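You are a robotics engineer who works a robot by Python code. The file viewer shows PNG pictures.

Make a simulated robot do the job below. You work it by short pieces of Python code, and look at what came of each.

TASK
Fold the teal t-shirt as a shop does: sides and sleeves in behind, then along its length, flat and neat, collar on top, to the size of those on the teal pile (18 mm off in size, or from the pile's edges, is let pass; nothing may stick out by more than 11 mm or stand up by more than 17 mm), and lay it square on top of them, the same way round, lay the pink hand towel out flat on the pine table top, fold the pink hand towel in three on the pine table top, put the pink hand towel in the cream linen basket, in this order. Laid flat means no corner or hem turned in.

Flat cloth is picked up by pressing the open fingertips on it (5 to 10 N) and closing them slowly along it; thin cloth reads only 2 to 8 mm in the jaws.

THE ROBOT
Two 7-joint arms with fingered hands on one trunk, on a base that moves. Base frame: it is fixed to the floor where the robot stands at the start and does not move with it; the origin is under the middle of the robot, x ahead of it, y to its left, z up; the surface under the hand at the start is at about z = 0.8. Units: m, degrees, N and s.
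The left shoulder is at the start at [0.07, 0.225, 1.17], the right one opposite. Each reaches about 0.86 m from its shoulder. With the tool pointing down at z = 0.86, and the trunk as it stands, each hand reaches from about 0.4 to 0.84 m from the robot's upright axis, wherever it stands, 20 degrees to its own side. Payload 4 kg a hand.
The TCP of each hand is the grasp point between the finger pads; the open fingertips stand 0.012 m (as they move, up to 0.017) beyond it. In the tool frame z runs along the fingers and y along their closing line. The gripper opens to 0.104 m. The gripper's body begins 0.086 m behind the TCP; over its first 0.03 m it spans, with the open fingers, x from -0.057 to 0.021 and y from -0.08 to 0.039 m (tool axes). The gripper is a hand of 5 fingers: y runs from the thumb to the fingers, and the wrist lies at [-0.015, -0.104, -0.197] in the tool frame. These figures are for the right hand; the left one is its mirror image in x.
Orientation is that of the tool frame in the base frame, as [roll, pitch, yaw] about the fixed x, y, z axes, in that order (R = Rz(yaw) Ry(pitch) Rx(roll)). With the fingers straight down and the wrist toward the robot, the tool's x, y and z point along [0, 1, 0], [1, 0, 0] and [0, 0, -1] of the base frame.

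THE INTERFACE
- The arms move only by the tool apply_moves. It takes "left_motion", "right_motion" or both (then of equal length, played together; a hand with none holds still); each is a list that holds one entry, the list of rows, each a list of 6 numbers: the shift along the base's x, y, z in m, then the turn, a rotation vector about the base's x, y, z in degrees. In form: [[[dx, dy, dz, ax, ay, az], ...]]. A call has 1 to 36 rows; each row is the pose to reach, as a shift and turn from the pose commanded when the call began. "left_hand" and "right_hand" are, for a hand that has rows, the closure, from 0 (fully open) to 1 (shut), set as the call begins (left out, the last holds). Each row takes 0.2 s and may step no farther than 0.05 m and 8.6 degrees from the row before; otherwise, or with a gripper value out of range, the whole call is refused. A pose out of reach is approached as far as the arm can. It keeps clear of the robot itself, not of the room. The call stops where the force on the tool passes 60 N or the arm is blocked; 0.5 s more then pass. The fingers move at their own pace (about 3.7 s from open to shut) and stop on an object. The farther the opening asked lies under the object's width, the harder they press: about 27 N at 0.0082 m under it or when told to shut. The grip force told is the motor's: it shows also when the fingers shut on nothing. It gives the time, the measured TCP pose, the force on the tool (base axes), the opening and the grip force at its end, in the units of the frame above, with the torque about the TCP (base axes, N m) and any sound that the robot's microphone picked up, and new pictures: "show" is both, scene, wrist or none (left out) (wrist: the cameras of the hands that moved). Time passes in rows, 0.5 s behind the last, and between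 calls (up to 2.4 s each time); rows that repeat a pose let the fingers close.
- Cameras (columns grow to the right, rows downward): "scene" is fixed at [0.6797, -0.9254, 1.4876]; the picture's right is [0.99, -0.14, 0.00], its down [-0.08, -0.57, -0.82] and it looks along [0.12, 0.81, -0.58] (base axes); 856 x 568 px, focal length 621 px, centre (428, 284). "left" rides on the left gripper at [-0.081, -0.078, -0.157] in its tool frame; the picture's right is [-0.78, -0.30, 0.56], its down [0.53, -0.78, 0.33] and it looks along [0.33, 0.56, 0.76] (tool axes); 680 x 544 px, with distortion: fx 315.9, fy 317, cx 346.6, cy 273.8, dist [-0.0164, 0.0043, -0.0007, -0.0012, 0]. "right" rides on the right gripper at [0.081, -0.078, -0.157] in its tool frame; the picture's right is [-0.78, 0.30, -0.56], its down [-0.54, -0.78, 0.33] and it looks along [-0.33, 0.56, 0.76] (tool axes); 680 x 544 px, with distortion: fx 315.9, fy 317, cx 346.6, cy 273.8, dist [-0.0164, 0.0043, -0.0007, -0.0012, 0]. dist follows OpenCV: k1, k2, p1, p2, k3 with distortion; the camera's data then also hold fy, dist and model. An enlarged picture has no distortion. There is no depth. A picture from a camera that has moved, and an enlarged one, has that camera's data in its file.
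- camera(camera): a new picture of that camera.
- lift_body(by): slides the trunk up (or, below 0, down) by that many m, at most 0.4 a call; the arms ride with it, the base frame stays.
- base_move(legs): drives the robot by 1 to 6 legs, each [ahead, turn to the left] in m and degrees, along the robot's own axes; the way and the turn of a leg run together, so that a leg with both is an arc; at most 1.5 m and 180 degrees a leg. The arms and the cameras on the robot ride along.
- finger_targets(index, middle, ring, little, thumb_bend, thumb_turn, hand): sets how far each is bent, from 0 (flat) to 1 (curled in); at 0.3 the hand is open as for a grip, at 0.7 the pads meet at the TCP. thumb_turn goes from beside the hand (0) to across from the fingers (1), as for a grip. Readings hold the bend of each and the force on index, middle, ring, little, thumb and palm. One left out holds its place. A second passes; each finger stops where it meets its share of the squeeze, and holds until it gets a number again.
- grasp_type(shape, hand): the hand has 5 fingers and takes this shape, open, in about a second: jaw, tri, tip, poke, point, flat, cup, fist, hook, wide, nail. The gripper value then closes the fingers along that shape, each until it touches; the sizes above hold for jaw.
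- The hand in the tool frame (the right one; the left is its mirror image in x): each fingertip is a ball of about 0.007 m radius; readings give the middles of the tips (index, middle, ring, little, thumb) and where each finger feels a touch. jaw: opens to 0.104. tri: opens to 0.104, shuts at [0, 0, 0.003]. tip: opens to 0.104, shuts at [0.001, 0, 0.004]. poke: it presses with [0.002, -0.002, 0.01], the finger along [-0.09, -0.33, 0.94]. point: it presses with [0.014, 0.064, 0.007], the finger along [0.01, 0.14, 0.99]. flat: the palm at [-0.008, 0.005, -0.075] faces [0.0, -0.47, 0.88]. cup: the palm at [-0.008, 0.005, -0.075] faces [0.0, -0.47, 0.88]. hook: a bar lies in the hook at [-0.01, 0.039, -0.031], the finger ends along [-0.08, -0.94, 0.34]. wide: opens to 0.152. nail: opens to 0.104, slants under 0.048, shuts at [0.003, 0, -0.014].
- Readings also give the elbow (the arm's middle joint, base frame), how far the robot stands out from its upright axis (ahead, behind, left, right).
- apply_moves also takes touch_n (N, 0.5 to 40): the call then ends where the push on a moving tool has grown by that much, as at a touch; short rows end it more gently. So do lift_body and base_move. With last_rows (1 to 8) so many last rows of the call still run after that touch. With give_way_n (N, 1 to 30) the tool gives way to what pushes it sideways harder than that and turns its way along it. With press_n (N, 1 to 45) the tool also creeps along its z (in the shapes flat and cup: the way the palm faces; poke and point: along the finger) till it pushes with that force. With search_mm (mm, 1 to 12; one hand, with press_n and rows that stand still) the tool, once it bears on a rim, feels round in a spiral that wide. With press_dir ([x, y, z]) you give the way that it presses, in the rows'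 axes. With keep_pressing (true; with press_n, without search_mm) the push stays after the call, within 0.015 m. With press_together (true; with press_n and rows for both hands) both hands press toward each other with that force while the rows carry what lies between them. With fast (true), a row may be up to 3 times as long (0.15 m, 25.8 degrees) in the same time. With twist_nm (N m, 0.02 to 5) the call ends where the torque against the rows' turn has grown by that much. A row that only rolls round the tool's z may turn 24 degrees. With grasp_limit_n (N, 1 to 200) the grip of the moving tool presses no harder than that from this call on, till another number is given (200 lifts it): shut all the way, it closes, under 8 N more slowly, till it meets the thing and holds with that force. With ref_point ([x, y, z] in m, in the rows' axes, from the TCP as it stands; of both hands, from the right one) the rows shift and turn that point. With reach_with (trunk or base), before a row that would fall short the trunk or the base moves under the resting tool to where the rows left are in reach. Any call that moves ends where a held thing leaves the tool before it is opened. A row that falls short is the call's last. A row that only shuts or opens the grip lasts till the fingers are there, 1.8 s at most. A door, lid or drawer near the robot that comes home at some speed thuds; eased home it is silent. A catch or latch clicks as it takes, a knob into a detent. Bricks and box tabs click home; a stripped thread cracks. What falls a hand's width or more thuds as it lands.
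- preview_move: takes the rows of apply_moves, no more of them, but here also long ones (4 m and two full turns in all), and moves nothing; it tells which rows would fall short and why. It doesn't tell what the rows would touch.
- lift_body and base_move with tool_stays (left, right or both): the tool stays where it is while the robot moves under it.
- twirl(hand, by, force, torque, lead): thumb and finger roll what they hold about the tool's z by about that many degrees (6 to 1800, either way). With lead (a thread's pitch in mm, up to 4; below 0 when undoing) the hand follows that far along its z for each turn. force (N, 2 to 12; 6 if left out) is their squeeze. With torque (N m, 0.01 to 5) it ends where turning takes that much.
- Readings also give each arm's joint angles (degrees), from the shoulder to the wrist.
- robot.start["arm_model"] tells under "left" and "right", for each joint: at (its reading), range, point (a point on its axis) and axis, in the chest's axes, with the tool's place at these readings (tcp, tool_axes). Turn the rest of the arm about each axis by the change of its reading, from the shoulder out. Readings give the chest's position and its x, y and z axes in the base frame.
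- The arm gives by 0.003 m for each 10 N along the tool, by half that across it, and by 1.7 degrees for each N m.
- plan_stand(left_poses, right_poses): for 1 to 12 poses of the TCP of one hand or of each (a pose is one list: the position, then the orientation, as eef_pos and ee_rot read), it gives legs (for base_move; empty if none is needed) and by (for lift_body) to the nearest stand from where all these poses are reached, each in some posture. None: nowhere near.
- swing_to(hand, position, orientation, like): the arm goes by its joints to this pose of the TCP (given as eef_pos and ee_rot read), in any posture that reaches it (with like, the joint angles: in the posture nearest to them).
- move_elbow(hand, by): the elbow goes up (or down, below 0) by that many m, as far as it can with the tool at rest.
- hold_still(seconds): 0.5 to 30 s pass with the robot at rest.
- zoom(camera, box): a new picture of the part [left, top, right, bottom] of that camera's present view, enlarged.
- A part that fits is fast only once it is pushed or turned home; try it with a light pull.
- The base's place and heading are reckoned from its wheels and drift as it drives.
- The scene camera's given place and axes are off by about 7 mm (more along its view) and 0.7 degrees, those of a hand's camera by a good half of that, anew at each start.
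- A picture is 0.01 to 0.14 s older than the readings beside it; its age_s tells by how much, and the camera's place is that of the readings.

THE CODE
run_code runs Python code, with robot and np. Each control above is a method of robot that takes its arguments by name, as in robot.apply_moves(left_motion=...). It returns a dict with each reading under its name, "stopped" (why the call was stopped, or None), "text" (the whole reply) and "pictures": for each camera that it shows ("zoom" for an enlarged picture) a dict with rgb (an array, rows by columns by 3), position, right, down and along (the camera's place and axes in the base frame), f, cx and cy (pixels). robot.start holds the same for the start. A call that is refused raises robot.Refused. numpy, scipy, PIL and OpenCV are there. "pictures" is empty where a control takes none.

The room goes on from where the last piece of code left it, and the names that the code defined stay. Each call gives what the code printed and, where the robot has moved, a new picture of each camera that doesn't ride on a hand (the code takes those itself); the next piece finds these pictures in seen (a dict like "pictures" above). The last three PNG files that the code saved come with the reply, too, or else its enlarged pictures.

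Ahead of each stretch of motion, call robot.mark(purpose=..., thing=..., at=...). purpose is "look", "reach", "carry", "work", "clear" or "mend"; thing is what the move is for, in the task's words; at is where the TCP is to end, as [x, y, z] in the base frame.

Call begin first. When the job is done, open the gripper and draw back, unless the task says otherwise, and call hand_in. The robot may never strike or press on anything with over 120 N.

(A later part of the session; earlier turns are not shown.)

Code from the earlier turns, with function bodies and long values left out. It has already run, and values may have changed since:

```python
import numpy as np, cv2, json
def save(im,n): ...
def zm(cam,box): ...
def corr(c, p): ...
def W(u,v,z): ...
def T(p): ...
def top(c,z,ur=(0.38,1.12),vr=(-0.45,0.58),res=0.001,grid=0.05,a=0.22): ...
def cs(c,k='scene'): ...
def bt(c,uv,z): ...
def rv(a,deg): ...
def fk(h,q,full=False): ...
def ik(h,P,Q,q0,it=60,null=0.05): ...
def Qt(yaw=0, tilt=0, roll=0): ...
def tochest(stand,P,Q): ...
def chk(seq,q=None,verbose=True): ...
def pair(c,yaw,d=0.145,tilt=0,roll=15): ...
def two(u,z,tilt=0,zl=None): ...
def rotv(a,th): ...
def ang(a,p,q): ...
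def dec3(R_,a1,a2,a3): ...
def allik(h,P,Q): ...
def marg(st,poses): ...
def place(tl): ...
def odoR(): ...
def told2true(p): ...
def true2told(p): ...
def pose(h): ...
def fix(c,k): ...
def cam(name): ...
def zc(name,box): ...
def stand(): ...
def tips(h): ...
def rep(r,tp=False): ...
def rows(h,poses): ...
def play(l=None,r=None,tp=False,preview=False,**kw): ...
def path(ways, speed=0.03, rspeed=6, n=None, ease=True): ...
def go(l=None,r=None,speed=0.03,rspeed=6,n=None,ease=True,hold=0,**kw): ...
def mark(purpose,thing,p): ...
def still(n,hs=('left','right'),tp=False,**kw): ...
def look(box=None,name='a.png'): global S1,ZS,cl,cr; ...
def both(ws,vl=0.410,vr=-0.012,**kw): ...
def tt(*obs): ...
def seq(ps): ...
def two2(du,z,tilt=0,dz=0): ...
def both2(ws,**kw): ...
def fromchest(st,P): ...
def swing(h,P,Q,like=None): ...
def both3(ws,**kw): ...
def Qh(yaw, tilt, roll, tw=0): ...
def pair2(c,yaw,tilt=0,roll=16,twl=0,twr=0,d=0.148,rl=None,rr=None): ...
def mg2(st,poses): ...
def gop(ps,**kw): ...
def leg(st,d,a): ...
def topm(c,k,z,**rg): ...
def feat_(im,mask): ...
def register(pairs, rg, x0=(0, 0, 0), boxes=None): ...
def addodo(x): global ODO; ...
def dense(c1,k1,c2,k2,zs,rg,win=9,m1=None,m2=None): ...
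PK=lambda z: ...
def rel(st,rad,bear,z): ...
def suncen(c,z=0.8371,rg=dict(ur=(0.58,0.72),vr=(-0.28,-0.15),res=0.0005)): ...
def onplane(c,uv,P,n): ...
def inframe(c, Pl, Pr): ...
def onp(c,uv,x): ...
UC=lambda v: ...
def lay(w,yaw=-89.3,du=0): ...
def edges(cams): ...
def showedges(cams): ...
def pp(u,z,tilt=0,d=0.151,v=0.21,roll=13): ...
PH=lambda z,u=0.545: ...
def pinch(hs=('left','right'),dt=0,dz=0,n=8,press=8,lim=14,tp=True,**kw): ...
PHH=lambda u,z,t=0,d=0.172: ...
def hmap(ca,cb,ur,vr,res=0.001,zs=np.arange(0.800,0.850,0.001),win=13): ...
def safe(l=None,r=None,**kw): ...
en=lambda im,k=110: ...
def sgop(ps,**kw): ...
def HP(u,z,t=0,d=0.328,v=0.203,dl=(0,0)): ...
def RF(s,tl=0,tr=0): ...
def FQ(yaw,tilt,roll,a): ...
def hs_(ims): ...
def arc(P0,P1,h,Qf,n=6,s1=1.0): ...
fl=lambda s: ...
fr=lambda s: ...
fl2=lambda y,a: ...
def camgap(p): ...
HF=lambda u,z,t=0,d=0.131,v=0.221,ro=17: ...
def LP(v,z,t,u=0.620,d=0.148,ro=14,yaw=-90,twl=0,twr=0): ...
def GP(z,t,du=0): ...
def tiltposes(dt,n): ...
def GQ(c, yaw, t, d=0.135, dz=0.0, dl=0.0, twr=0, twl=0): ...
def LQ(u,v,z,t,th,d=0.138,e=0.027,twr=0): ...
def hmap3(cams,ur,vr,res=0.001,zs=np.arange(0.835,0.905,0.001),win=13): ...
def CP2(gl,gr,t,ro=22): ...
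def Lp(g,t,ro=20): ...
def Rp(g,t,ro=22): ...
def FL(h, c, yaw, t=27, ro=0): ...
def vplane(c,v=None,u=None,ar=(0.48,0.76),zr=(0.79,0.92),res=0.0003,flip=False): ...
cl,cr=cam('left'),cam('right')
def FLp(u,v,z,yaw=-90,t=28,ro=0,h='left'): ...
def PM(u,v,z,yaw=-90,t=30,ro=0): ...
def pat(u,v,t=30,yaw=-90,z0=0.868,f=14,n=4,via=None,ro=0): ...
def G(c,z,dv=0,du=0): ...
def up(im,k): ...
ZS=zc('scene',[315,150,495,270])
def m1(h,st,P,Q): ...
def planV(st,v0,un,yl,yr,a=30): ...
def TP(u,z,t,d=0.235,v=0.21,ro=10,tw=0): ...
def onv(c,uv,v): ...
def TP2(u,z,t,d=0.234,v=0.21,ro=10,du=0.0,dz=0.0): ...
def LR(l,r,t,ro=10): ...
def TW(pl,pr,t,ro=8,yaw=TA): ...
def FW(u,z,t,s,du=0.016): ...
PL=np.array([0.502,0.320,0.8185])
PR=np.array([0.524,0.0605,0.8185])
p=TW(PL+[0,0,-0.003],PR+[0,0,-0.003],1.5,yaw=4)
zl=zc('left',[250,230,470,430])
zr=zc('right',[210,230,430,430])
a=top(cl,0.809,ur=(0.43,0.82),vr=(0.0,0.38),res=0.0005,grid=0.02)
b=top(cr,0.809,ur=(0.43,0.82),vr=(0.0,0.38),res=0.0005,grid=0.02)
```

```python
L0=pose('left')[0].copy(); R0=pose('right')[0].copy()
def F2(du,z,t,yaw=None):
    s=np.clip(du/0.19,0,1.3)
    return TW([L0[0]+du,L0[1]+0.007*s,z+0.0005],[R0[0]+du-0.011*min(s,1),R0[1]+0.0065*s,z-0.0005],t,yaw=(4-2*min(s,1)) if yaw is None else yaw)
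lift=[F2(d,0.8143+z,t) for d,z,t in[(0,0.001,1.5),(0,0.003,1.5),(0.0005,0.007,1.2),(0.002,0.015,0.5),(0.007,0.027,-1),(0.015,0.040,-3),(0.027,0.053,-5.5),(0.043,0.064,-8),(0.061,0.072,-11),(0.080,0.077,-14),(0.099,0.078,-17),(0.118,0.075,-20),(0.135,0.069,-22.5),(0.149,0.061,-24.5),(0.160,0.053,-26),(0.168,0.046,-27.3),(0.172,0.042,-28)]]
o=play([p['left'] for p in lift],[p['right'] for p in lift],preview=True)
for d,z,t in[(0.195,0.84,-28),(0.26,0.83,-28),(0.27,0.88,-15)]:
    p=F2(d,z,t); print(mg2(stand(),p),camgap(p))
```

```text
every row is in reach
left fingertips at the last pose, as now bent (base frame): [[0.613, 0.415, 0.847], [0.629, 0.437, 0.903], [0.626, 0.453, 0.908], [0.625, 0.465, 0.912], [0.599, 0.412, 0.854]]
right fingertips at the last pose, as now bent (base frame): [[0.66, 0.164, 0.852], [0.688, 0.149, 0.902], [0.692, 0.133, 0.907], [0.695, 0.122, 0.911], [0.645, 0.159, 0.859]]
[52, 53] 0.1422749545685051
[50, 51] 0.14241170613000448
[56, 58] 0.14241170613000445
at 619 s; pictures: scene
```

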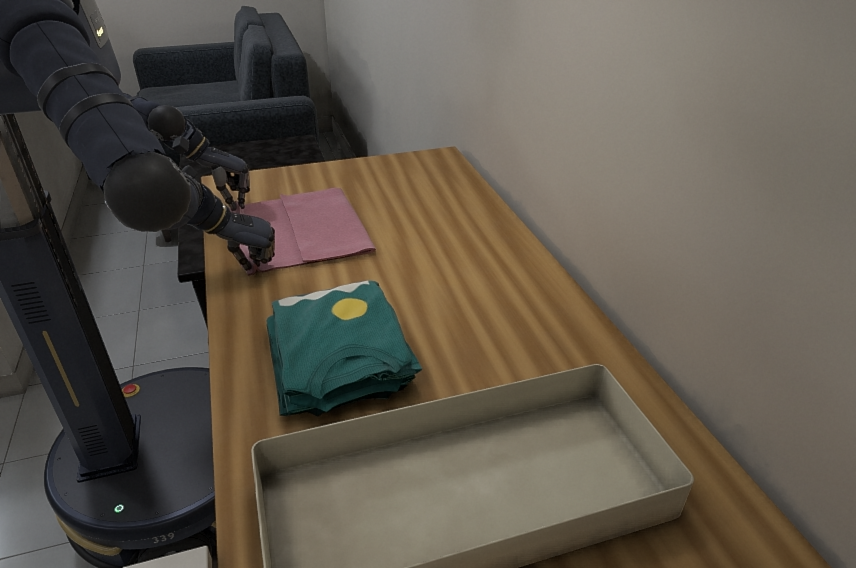

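```python
mark('work','pink hand towel, fold the near third over',lift[-1]['right'][0])
play([p['left'] for p in lift],[p['right'] for p in lift],tp=True)
look([225,165,445,290])
save(vplane(ZS,v=0.05,ar=(0.52,0.82),zr=(0.79,0.90),res=0.00025),'c.png')
```

```text
t 622.9 stopped None stand [0.214 0.205 0.23  1.312]
  l [0.6737 0.3258 0.8524] y [ 0.88  0.04 -0.47] z [-0.46 -0.15 -0.87] F [0.5, 1.2, 3.9] w 0.0 g 18.2 ff [0.0, 0.1, 0.1, 0.1, 0.0, 0.0] q [ 19  16 -29  95  24 -93  37]
    tips [[0.6757, 0.3238, 0.8468], [0.6981, 0.3438, 0.9036], [0.6968, 0.3605, 0.9098], [0.6973, 0.3726, 0.9117], [0.6624, 0.3243, 0.8541]]
  r [0.6854 0.0667 0.8513] y [ 0.89  0.03 -0.46] z [-0.46  0.12 -0.88] F [-0.8, -1.0, -0.8] w 0.0 g 18.0 ff [0.1, 0.0, 0.0, 0.0, 0.0, 0.1] q [ 65  40 -99  93  62 -57  65]
    tips [[0.6818, 0.0695, 0.8506], [0.7095, 0.0508, 0.9025], [0.7117, 0.034, 0.9077], [0.7115, 0.0214, 0.9117], [0.6673, 0.067, 0.8569]]
  > left joints allow a turn about the tool's z of: [130.0, -120.0]
  > right joints allow a turn about the tool's z of: [130.0, -120.0]
at 624 s; pictures: scene, a.png, b.png, c.png
```

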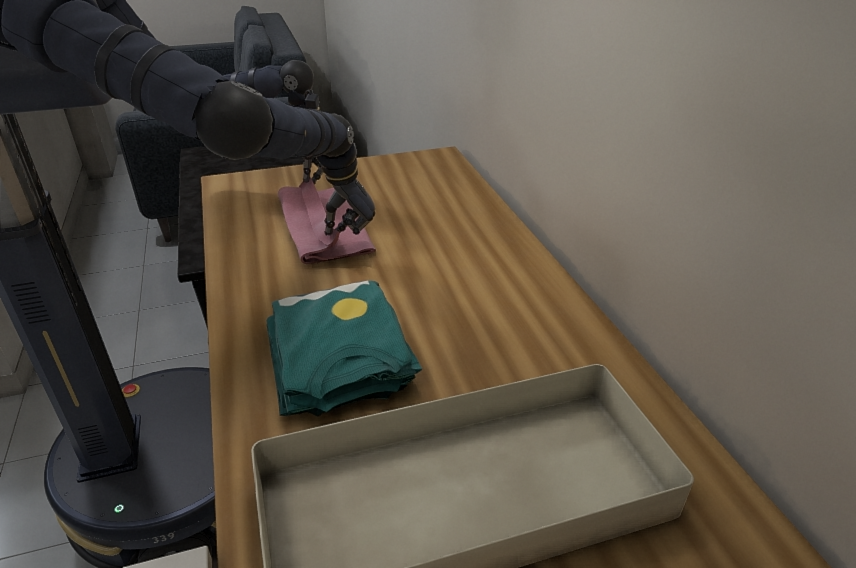

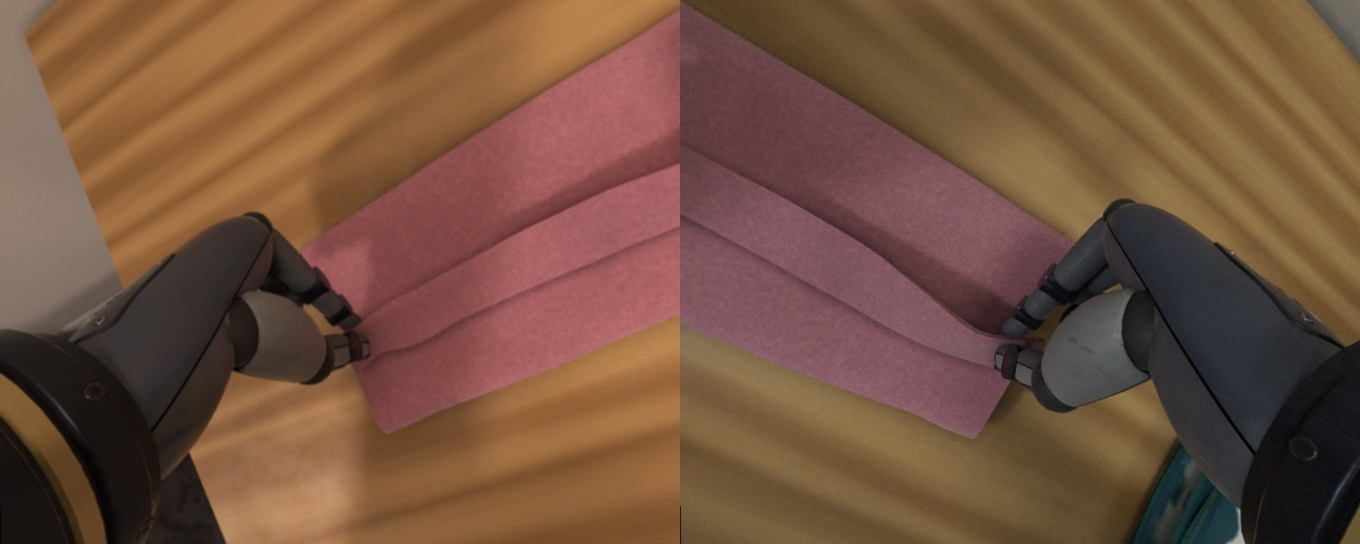

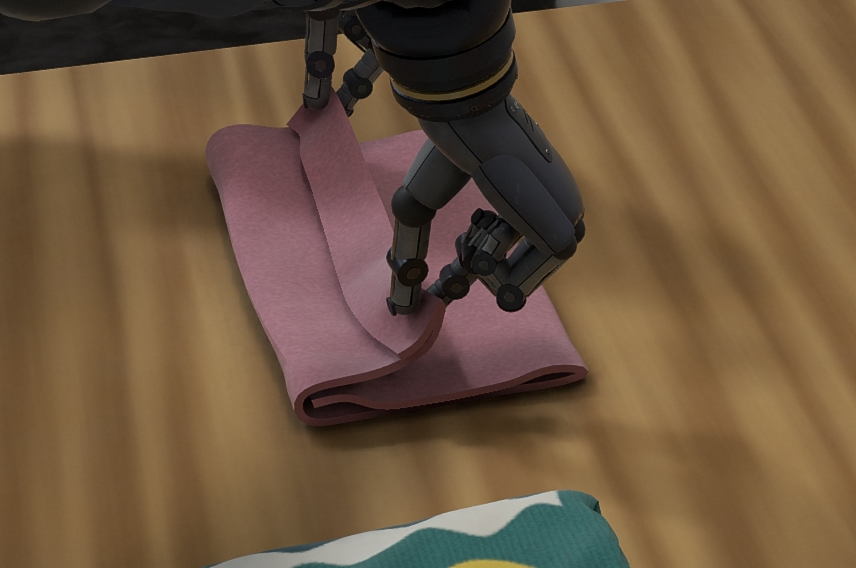

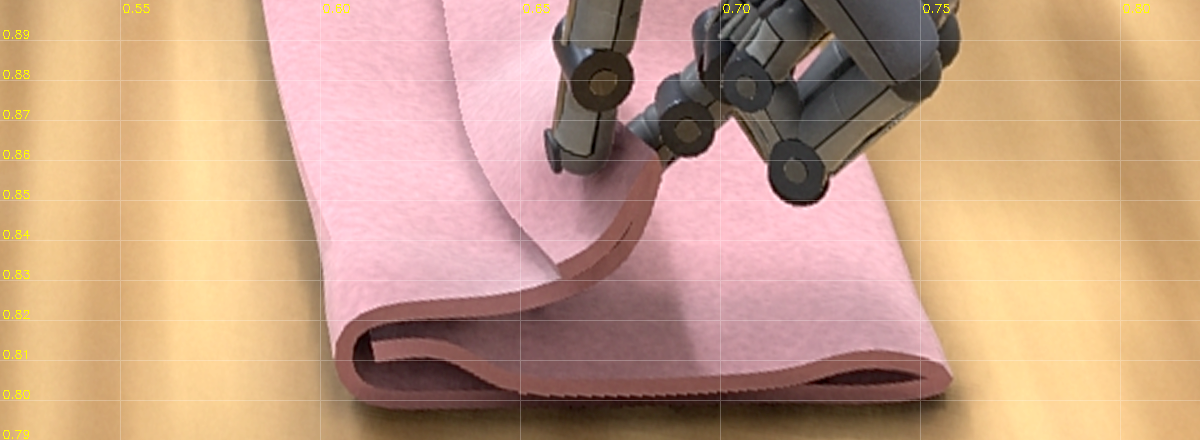

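```python
a=top(cl,0.815,ur=(0.54,0.82),vr=(0.0,0.38),res=0.0005,grid=0.02)
b=top(cr,0.815,ur=(0.54,0.82),vr=(0.0,0.38),res=0.0005,grid=0.02)
save(np.hstack([a,b]),'a.png')
print(bt(ZS,(207,150),0.814),bt(ZS,(295,405),0.812))
zl=zc('left',[270,220,500,450]); save(en(zl['rgb']),'b.png')
```

```text
[0.595  0.3517 0.814 ] [0.6045 0.0516 0.812 ]
at 626 s; pictures: a.png, b.png
```

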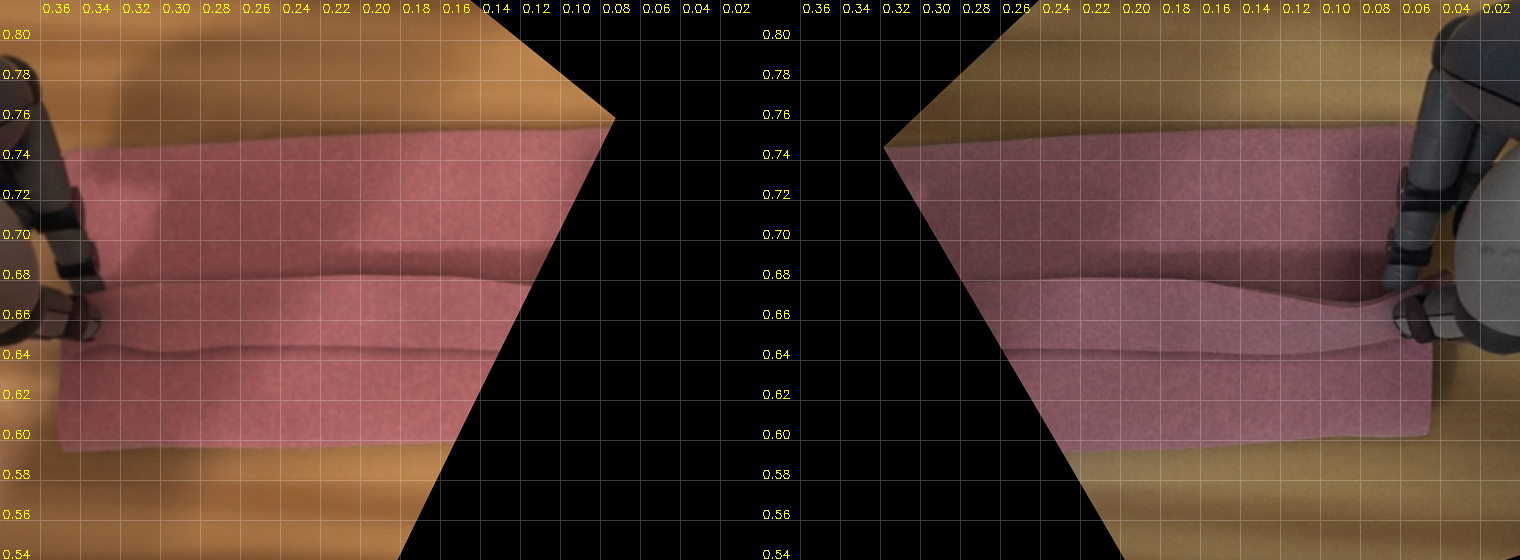

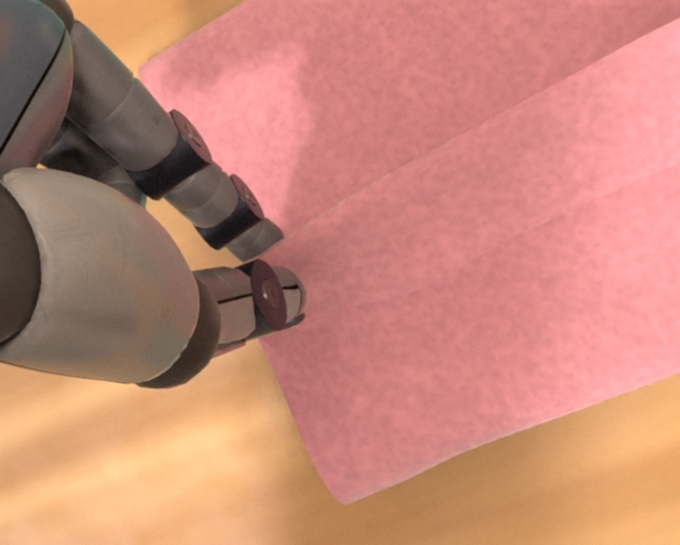

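```python
pA=F2(0.179,0.840,-25)
mark('work','pink hand towel, lay the flap down',pA['right'][0])
sgop([F2(0.176,0.847,-27),pA],n=4)
mark('clear','pink hand towel',pA['right'][0])
still(2,left_hand=0.74,right_hand=0.74,tp=True)
look([225,165,445,290])
save(vplane(ZS,v=0.05,ar=(0.52,0.82),zr=(0.79,0.90),res=0.00025),'c.png')
```

```text
t 627.4 stopped None stand [0.214 0.205 0.23  1.312]
  l [0.6829 0.3272 0.8403] y [ 0.91  0.03 -0.42] z [-0.41 -0.16 -0.9 ] F [2.7, 0.1, 3.4] w 0.0 g 18.1 ff [0.0, 0.0, 0.0, 0.0, 0.0, 0.1] q [ 18  16 -30  94  22 -88  36]
  r [0.6918 0.0671 0.8399] y [ 0.9   0.03 -0.43] z [-0.43  0.12 -0.9 ] F [-0.9, -1.2, -1.7] w 0.0 g 17.9 ff [0.0, 0.0, 0.1, 0.0, 0.0, 0.0] q [ 64  39 -99  92  59 -55  66]
  > left joints allow a turn about the tool's z of: [130.0, -60.0]
  > right joints allow a turn about the tool's z of: [120.0, -110.0]
t 628.9 stopped None stand [0.214 0.205 0.23  1.312]
  l [0.6829 0.3272 0.8405] y [ 0.91  0.03 -0.42] z [-0.41 -0.16 -0.9 ] F [2.7, 0.0, 3.3] w 0.0302 g 0.0 ff [0.0, 0.1, 0.0, 0.0, 0.0, 0.0] q [ 18  16 -30  94  22 -88  36]
    tips [[0.7007, 0.3272, 0.8284], [0.6978, 0.3436, 0.8834], [0.6968, 0.3608, 0.8899], [0.6969, 0.3724, 0.8952], [0.6615, 0.3272, 0.8471]]
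  r [0.6923 0.0672 0.8398] y [ 0.9   0.03 -0.43] z [-0.43  0.12 -0.9 ] F [-0.5, -1.3, -1.9] w 0.0269 g 0.1 ff [0.1, 0.1, 0.1, 0.0, 0.0, 0.0] q [ 64  39 -99  92  59 -55  66]
    tips [[0.7097, 0.0678, 0.8271], [0.7097, 0.0524, 0.8826], [0.7094, 0.0358, 0.8899], [0.7093, 0.0232, 0.8952], [0.6732, 0.0673, 0.8463]]
  > left joints allow a turn about the tool's z of: [130.0, -60.0]
  > right joints allow a turn about the tool's z of: [120.0, -110.0]
at 629 s; pictures: scene, a.png, b.png, c.png
```

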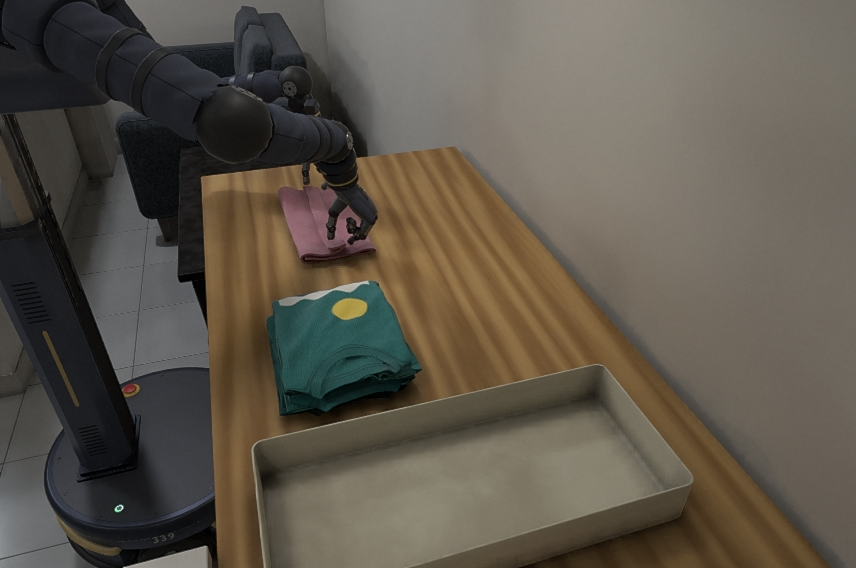

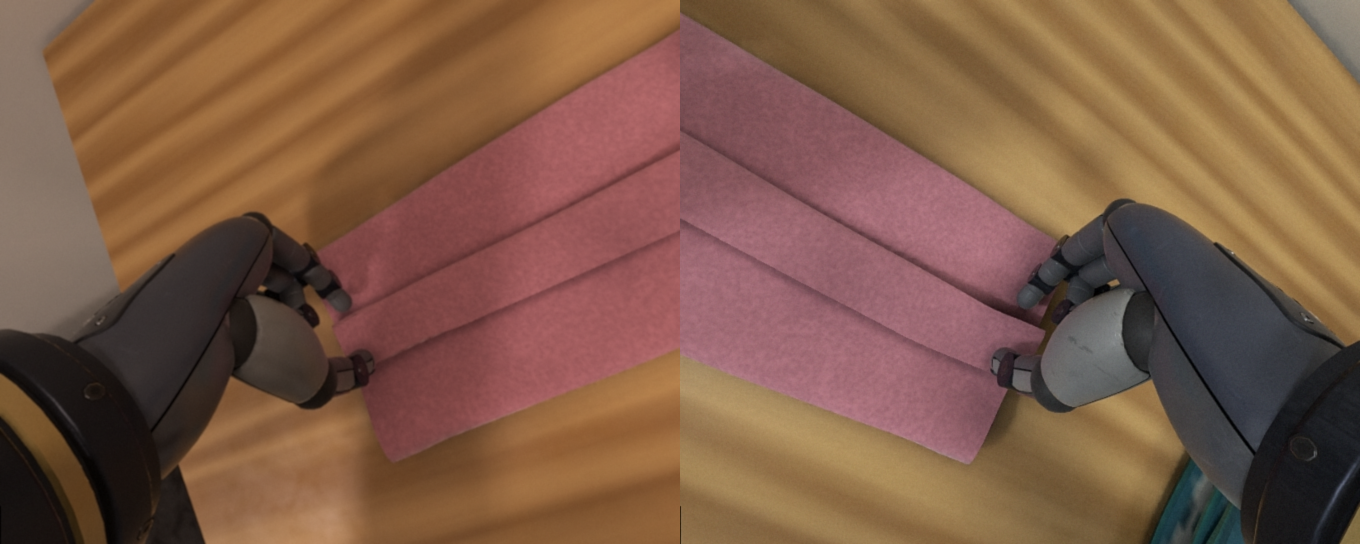

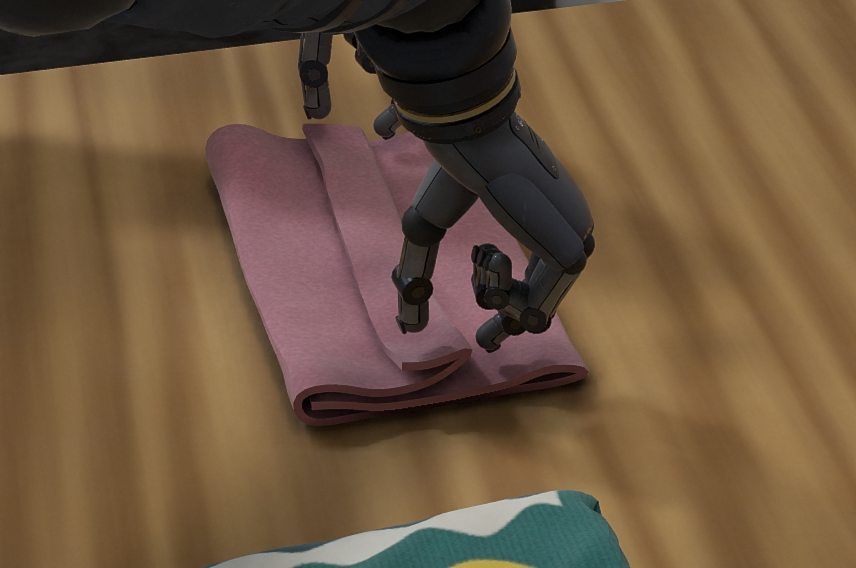

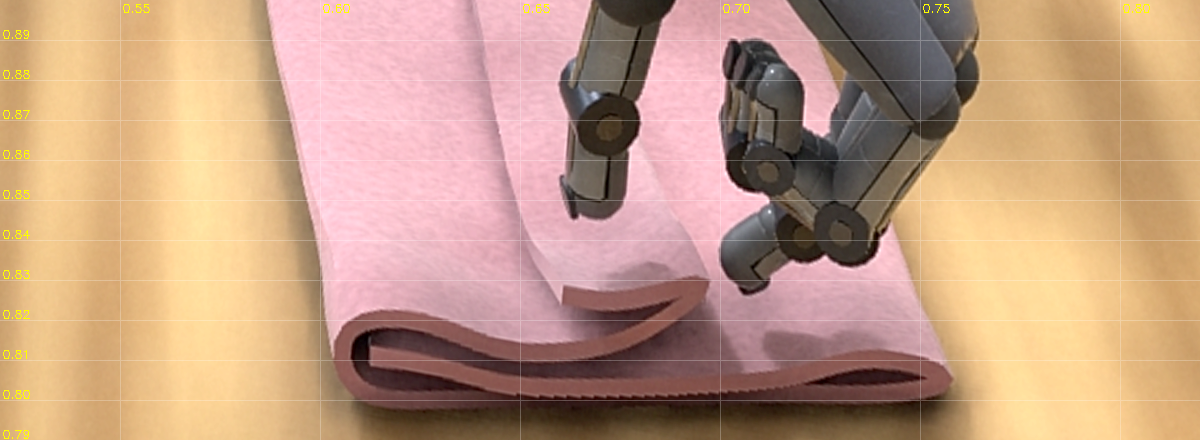

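```python
import linecache
fn=TW.__code__.co_filename; print(fn, F2.__code__.co_filename)
ks=[k for k in linecache.cache if k[:4]==fn[:4]]
print(len(ks),ks[-14:])
```

```text
code259 code272
277 ['code263', 'code264', 'code265', 'code266', 'code267', 'code268', 'code269', 'code270', 'code271', 'code272', 'code273', 'code274', 'code275', 'code276']
at 629 s; pictures: none, as the robot has not moved
```

```python
look([225,165,445,290])
a=top(cl,0.824,ur=(0.56,0.80),vr=(0.0,0.38),res=0.0005,grid=0.02)
b=top(cr,0.824,ur=(0.56,0.80),vr=(0.0,0.38),res=0.0005,grid=0.02)
s_=top(ZS,0.824,ur=(0.56,0.80),vr=(0.0,0.38),res=0.0005,grid=0.02)
save(np.vstack([np.hstack([a,b]),np.hstack([s_,s_*0])]),'a.png')
```

```text
at 629 s; pictures: b.png, a.png
```

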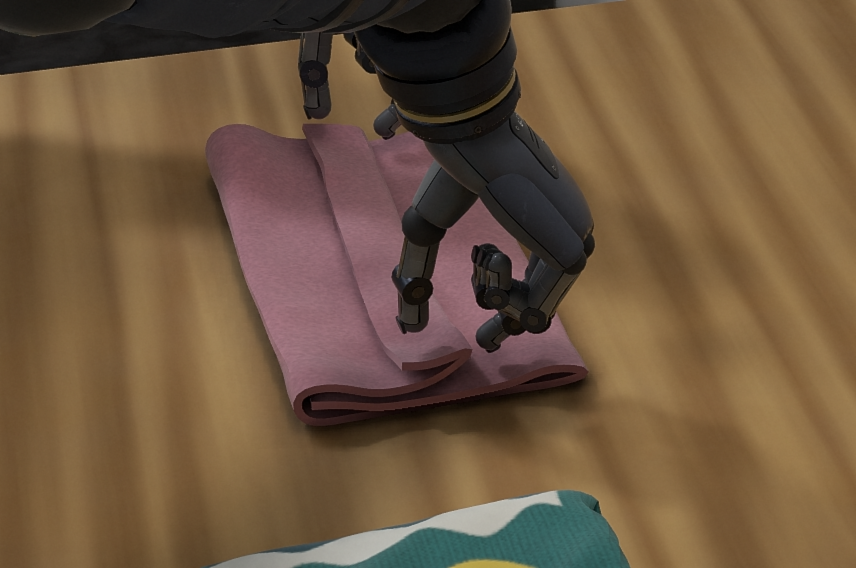

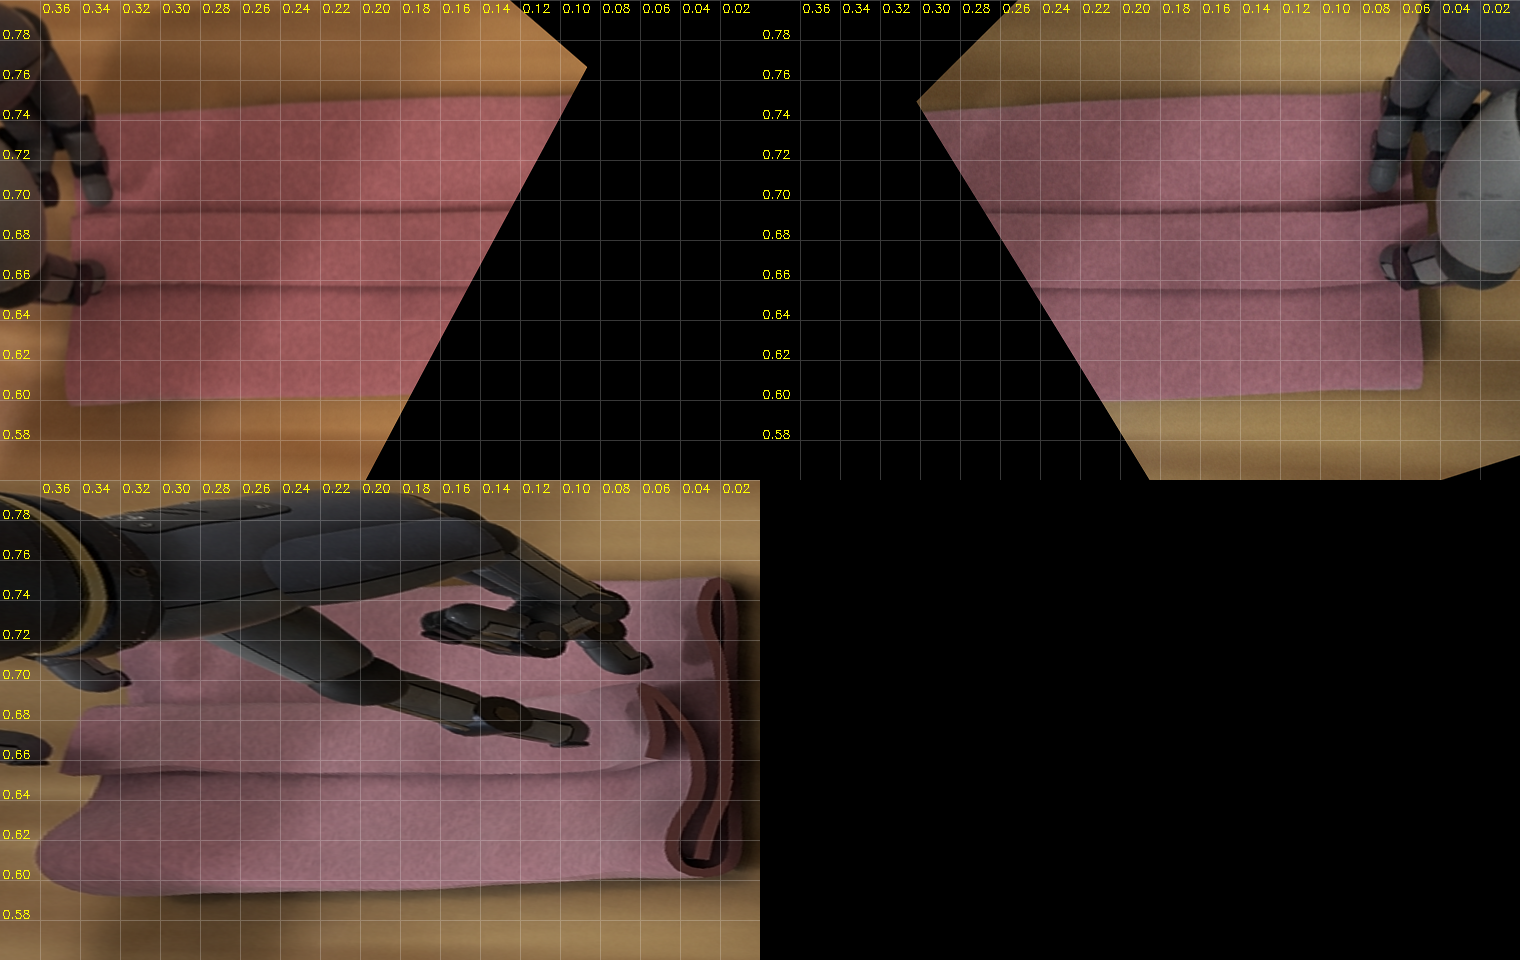

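```python
def SW(u,z,t,vl=0.320,vr=0.076): return TW((u,vl,z),(u+0.003,vr,z),t,yaw=1)
ps=[SW(0.682,0.8425,-12,0.325,0.070),SW(0.675,0.839,0,0.321,0.075),SW(0.676,0.833,5),SW(0.686,0.8305,5),SW(0.702,0.8305,5),SW(0.718,0.834,5),SW(0.737,0.837,5),SW(0.757,0.836,5),SW(0.777,0.839,5),SW(0.787,0.868,4)]
mark('work','pink hand towel, stroke the hem out flat',ps[-1]['right'][0])
sgop(ps,speed=0.011,rspeed=5,left_hand=0.45,right_hand=0.45,tp=True)
look([225,165,445,290])
save(vplane(ZS,v=0.05,ar=(0.52,0.82),zr=(0.79,0.90),res=0.00025),'c.png')
```

```text
t 633.5 stopped None stand [0.214 0.205 0.23  1.313]
  l [0.7863 0.32   0.8678] y [1.   0.02 0.07] z [ 0.07 -0.14 -0.99] F [2.5, 0.3, 1.3] w 0.0554 g 0.0 ff [0.0, 0.0, 0.0, 0.1, 0.0, 0.0] q [ 19  16 -32  93   7 -62  38]
    tips [[0.8209, 0.3203, 0.8662], [0.7791, 0.3358, 0.9128], [0.7753, 0.3529, 0.9184], [0.773, 0.3645, 0.9233], [0.7496, 0.3195, 0.862]]
  r [0.7894 0.0764 0.8676] y [1.   0.02 0.07] z [ 0.06  0.14 -0.99] F [-0.2, -1.6, -0.7] w 0.0566 g 0.1 ff [0.0, 0.0, 0.1, 0.0, 0.0, 0.1] q [ 61  39 -97  93  20 -47  88]
    tips [[0.8253, 0.0772, 0.866], [0.7836, 0.0606, 0.9132], [0.7796, 0.0439, 0.919], [0.7768, 0.0313, 0.9233], [0.753, 0.0766, 0.8622]]
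  > left joints allow a turn about the tool's z of: [150.0, -60.0]
  > right joints allow a turn about the tool's z of: [160.0, -150.0]
at 633 s; pictures: scene, a.png, b.png, c.png
```

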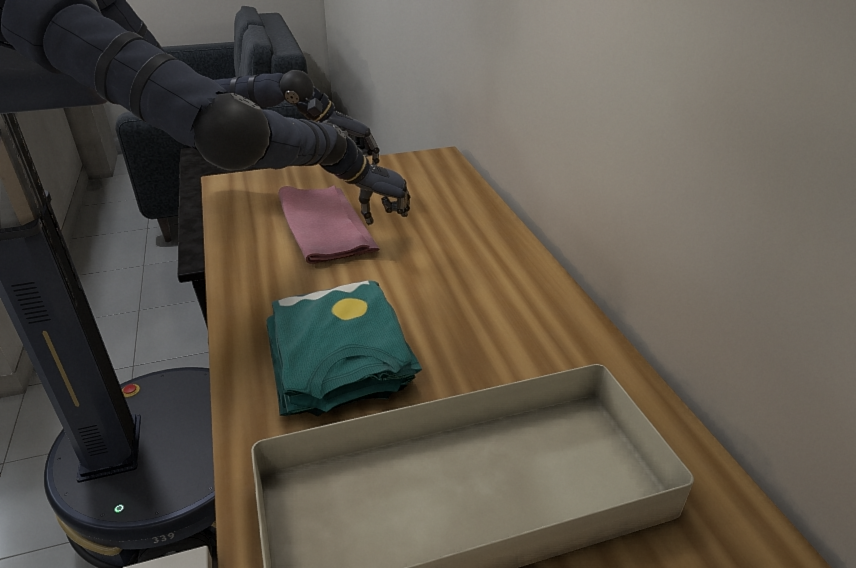

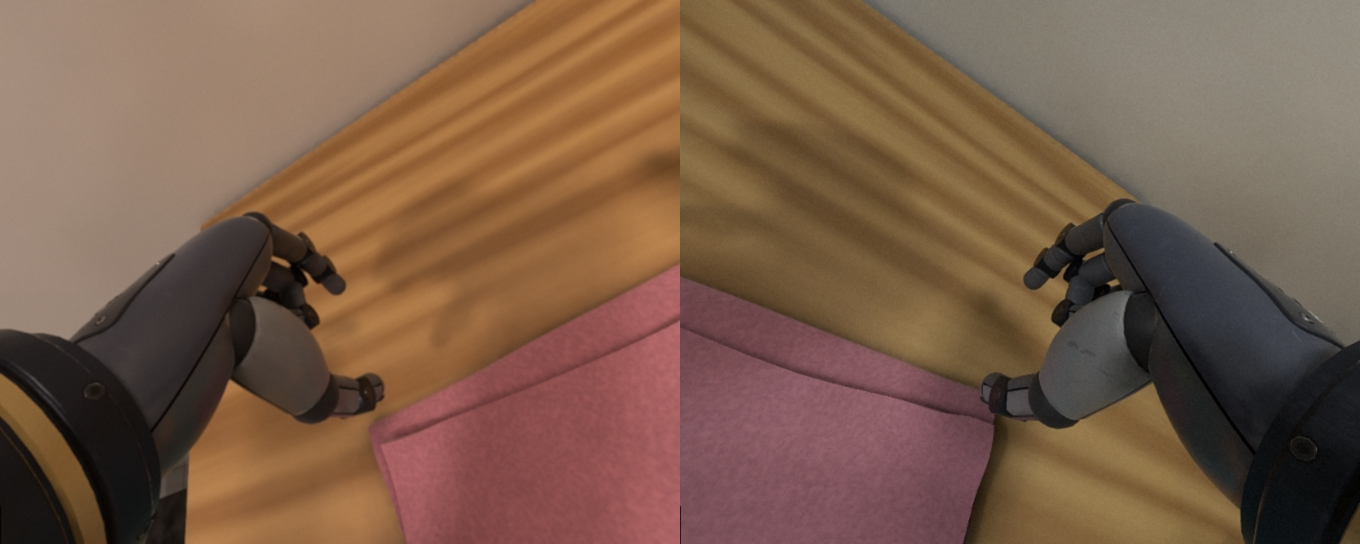

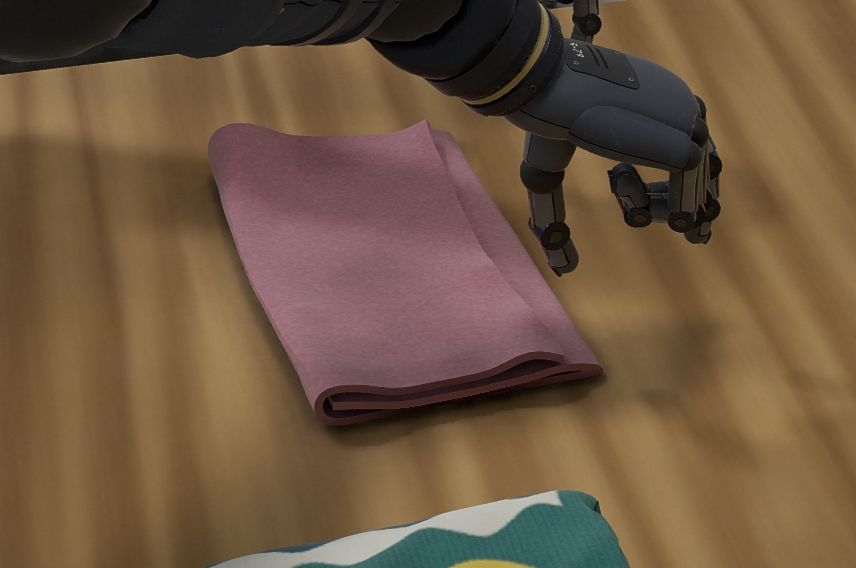

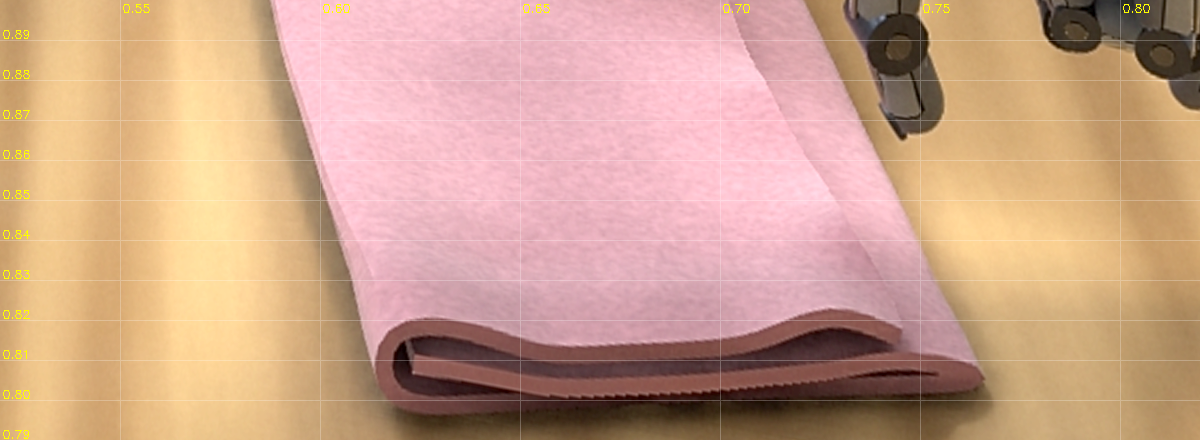

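```python
rep(robot.hold_still(seconds=2))
look([225,165,445,290])
save(vplane(ZS,v=0.05,ar=(0.52,0.82),zr=(0.79,0.90),res=0.00025),'c.png')
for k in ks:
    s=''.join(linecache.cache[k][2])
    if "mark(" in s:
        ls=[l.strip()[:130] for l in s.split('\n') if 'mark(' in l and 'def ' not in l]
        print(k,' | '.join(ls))
```

```text
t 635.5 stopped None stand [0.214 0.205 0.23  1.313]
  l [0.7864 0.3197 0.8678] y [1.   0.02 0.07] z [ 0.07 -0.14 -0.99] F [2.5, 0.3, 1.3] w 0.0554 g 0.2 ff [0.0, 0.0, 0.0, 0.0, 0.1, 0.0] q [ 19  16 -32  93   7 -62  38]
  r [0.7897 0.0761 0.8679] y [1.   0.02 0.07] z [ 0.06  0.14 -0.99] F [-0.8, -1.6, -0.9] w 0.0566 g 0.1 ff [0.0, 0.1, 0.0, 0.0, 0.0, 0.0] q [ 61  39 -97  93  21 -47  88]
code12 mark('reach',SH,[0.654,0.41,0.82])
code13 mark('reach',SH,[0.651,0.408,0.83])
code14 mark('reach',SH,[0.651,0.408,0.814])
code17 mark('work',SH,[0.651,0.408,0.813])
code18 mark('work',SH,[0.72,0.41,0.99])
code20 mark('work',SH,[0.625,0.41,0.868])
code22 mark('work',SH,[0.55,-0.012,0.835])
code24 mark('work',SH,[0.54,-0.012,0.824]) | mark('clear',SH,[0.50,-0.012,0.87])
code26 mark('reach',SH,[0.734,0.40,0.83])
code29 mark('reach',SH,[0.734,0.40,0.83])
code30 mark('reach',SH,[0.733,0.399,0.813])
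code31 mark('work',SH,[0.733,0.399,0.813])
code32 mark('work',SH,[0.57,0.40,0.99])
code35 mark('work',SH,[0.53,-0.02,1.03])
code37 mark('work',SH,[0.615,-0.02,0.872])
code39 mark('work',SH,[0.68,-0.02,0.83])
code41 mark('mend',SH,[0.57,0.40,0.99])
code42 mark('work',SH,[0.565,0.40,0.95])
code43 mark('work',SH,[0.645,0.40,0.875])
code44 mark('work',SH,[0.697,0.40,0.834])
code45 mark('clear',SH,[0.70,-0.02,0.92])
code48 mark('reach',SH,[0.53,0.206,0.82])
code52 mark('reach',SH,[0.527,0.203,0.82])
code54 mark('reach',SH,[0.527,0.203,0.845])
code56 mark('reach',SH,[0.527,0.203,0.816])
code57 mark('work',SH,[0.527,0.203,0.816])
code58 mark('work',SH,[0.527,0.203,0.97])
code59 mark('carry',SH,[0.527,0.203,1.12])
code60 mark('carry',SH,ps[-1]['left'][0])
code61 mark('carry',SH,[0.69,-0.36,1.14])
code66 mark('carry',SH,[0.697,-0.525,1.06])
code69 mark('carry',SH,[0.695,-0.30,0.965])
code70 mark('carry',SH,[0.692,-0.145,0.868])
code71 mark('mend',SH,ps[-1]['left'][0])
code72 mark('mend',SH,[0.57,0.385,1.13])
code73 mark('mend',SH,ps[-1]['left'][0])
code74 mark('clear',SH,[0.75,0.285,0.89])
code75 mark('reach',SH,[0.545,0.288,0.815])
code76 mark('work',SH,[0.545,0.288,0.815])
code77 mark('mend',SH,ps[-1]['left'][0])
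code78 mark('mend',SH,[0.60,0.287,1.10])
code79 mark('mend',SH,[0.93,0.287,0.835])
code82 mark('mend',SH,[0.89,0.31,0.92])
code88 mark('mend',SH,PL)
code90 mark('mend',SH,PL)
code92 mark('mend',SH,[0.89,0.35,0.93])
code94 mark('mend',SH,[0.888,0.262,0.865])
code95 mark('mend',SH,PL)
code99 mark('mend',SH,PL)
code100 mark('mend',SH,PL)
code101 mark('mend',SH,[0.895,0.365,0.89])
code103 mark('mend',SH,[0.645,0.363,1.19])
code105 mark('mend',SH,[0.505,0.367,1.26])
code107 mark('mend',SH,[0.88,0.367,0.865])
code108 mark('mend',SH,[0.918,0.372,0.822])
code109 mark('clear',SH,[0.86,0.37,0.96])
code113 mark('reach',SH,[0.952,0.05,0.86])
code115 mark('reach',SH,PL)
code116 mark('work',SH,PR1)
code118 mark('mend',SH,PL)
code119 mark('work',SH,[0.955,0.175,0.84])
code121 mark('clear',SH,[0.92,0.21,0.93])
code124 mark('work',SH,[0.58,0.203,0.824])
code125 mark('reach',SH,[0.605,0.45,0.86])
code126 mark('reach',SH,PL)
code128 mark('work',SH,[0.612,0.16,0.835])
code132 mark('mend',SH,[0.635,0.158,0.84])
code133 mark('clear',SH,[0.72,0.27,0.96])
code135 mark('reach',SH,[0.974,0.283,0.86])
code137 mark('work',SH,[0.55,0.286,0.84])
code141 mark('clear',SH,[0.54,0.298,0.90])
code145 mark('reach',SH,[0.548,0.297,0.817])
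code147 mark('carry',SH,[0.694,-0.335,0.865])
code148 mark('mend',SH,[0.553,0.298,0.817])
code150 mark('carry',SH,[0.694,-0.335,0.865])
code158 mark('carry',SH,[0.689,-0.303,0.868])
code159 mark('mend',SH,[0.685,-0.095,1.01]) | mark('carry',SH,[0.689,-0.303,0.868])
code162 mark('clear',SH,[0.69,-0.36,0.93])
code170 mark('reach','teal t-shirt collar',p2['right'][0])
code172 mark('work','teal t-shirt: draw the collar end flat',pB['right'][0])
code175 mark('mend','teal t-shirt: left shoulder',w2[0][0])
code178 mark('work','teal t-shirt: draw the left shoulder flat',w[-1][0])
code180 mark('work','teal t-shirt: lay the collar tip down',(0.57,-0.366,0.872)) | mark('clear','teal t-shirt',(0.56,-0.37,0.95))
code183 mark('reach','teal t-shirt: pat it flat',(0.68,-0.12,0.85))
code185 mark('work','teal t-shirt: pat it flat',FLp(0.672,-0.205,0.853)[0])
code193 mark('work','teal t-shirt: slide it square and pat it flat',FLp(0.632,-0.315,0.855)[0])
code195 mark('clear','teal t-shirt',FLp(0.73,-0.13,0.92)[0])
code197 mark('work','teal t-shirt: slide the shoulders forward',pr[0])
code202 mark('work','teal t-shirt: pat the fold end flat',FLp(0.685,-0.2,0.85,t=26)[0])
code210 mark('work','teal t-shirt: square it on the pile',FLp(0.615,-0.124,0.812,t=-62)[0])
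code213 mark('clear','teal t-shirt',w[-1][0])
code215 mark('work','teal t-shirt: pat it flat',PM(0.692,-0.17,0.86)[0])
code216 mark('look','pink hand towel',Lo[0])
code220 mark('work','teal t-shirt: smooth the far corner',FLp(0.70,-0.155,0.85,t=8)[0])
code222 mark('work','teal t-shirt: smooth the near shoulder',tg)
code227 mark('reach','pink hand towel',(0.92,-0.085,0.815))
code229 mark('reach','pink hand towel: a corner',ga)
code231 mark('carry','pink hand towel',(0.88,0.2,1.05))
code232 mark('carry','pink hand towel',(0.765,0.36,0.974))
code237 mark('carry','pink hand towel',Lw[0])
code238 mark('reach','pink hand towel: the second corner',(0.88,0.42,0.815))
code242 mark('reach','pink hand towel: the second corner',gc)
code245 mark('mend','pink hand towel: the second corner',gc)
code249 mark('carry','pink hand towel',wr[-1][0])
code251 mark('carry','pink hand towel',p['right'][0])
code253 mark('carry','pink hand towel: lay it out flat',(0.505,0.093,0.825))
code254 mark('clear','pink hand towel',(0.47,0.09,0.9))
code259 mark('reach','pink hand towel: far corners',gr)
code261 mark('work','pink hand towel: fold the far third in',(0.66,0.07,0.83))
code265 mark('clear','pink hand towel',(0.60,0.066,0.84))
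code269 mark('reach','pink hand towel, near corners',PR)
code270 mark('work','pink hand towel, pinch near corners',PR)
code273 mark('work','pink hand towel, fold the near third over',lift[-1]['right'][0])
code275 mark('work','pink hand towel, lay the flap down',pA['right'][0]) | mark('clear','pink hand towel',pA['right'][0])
at 635 s; pictures: scene, a.png, b.png, c.png
```

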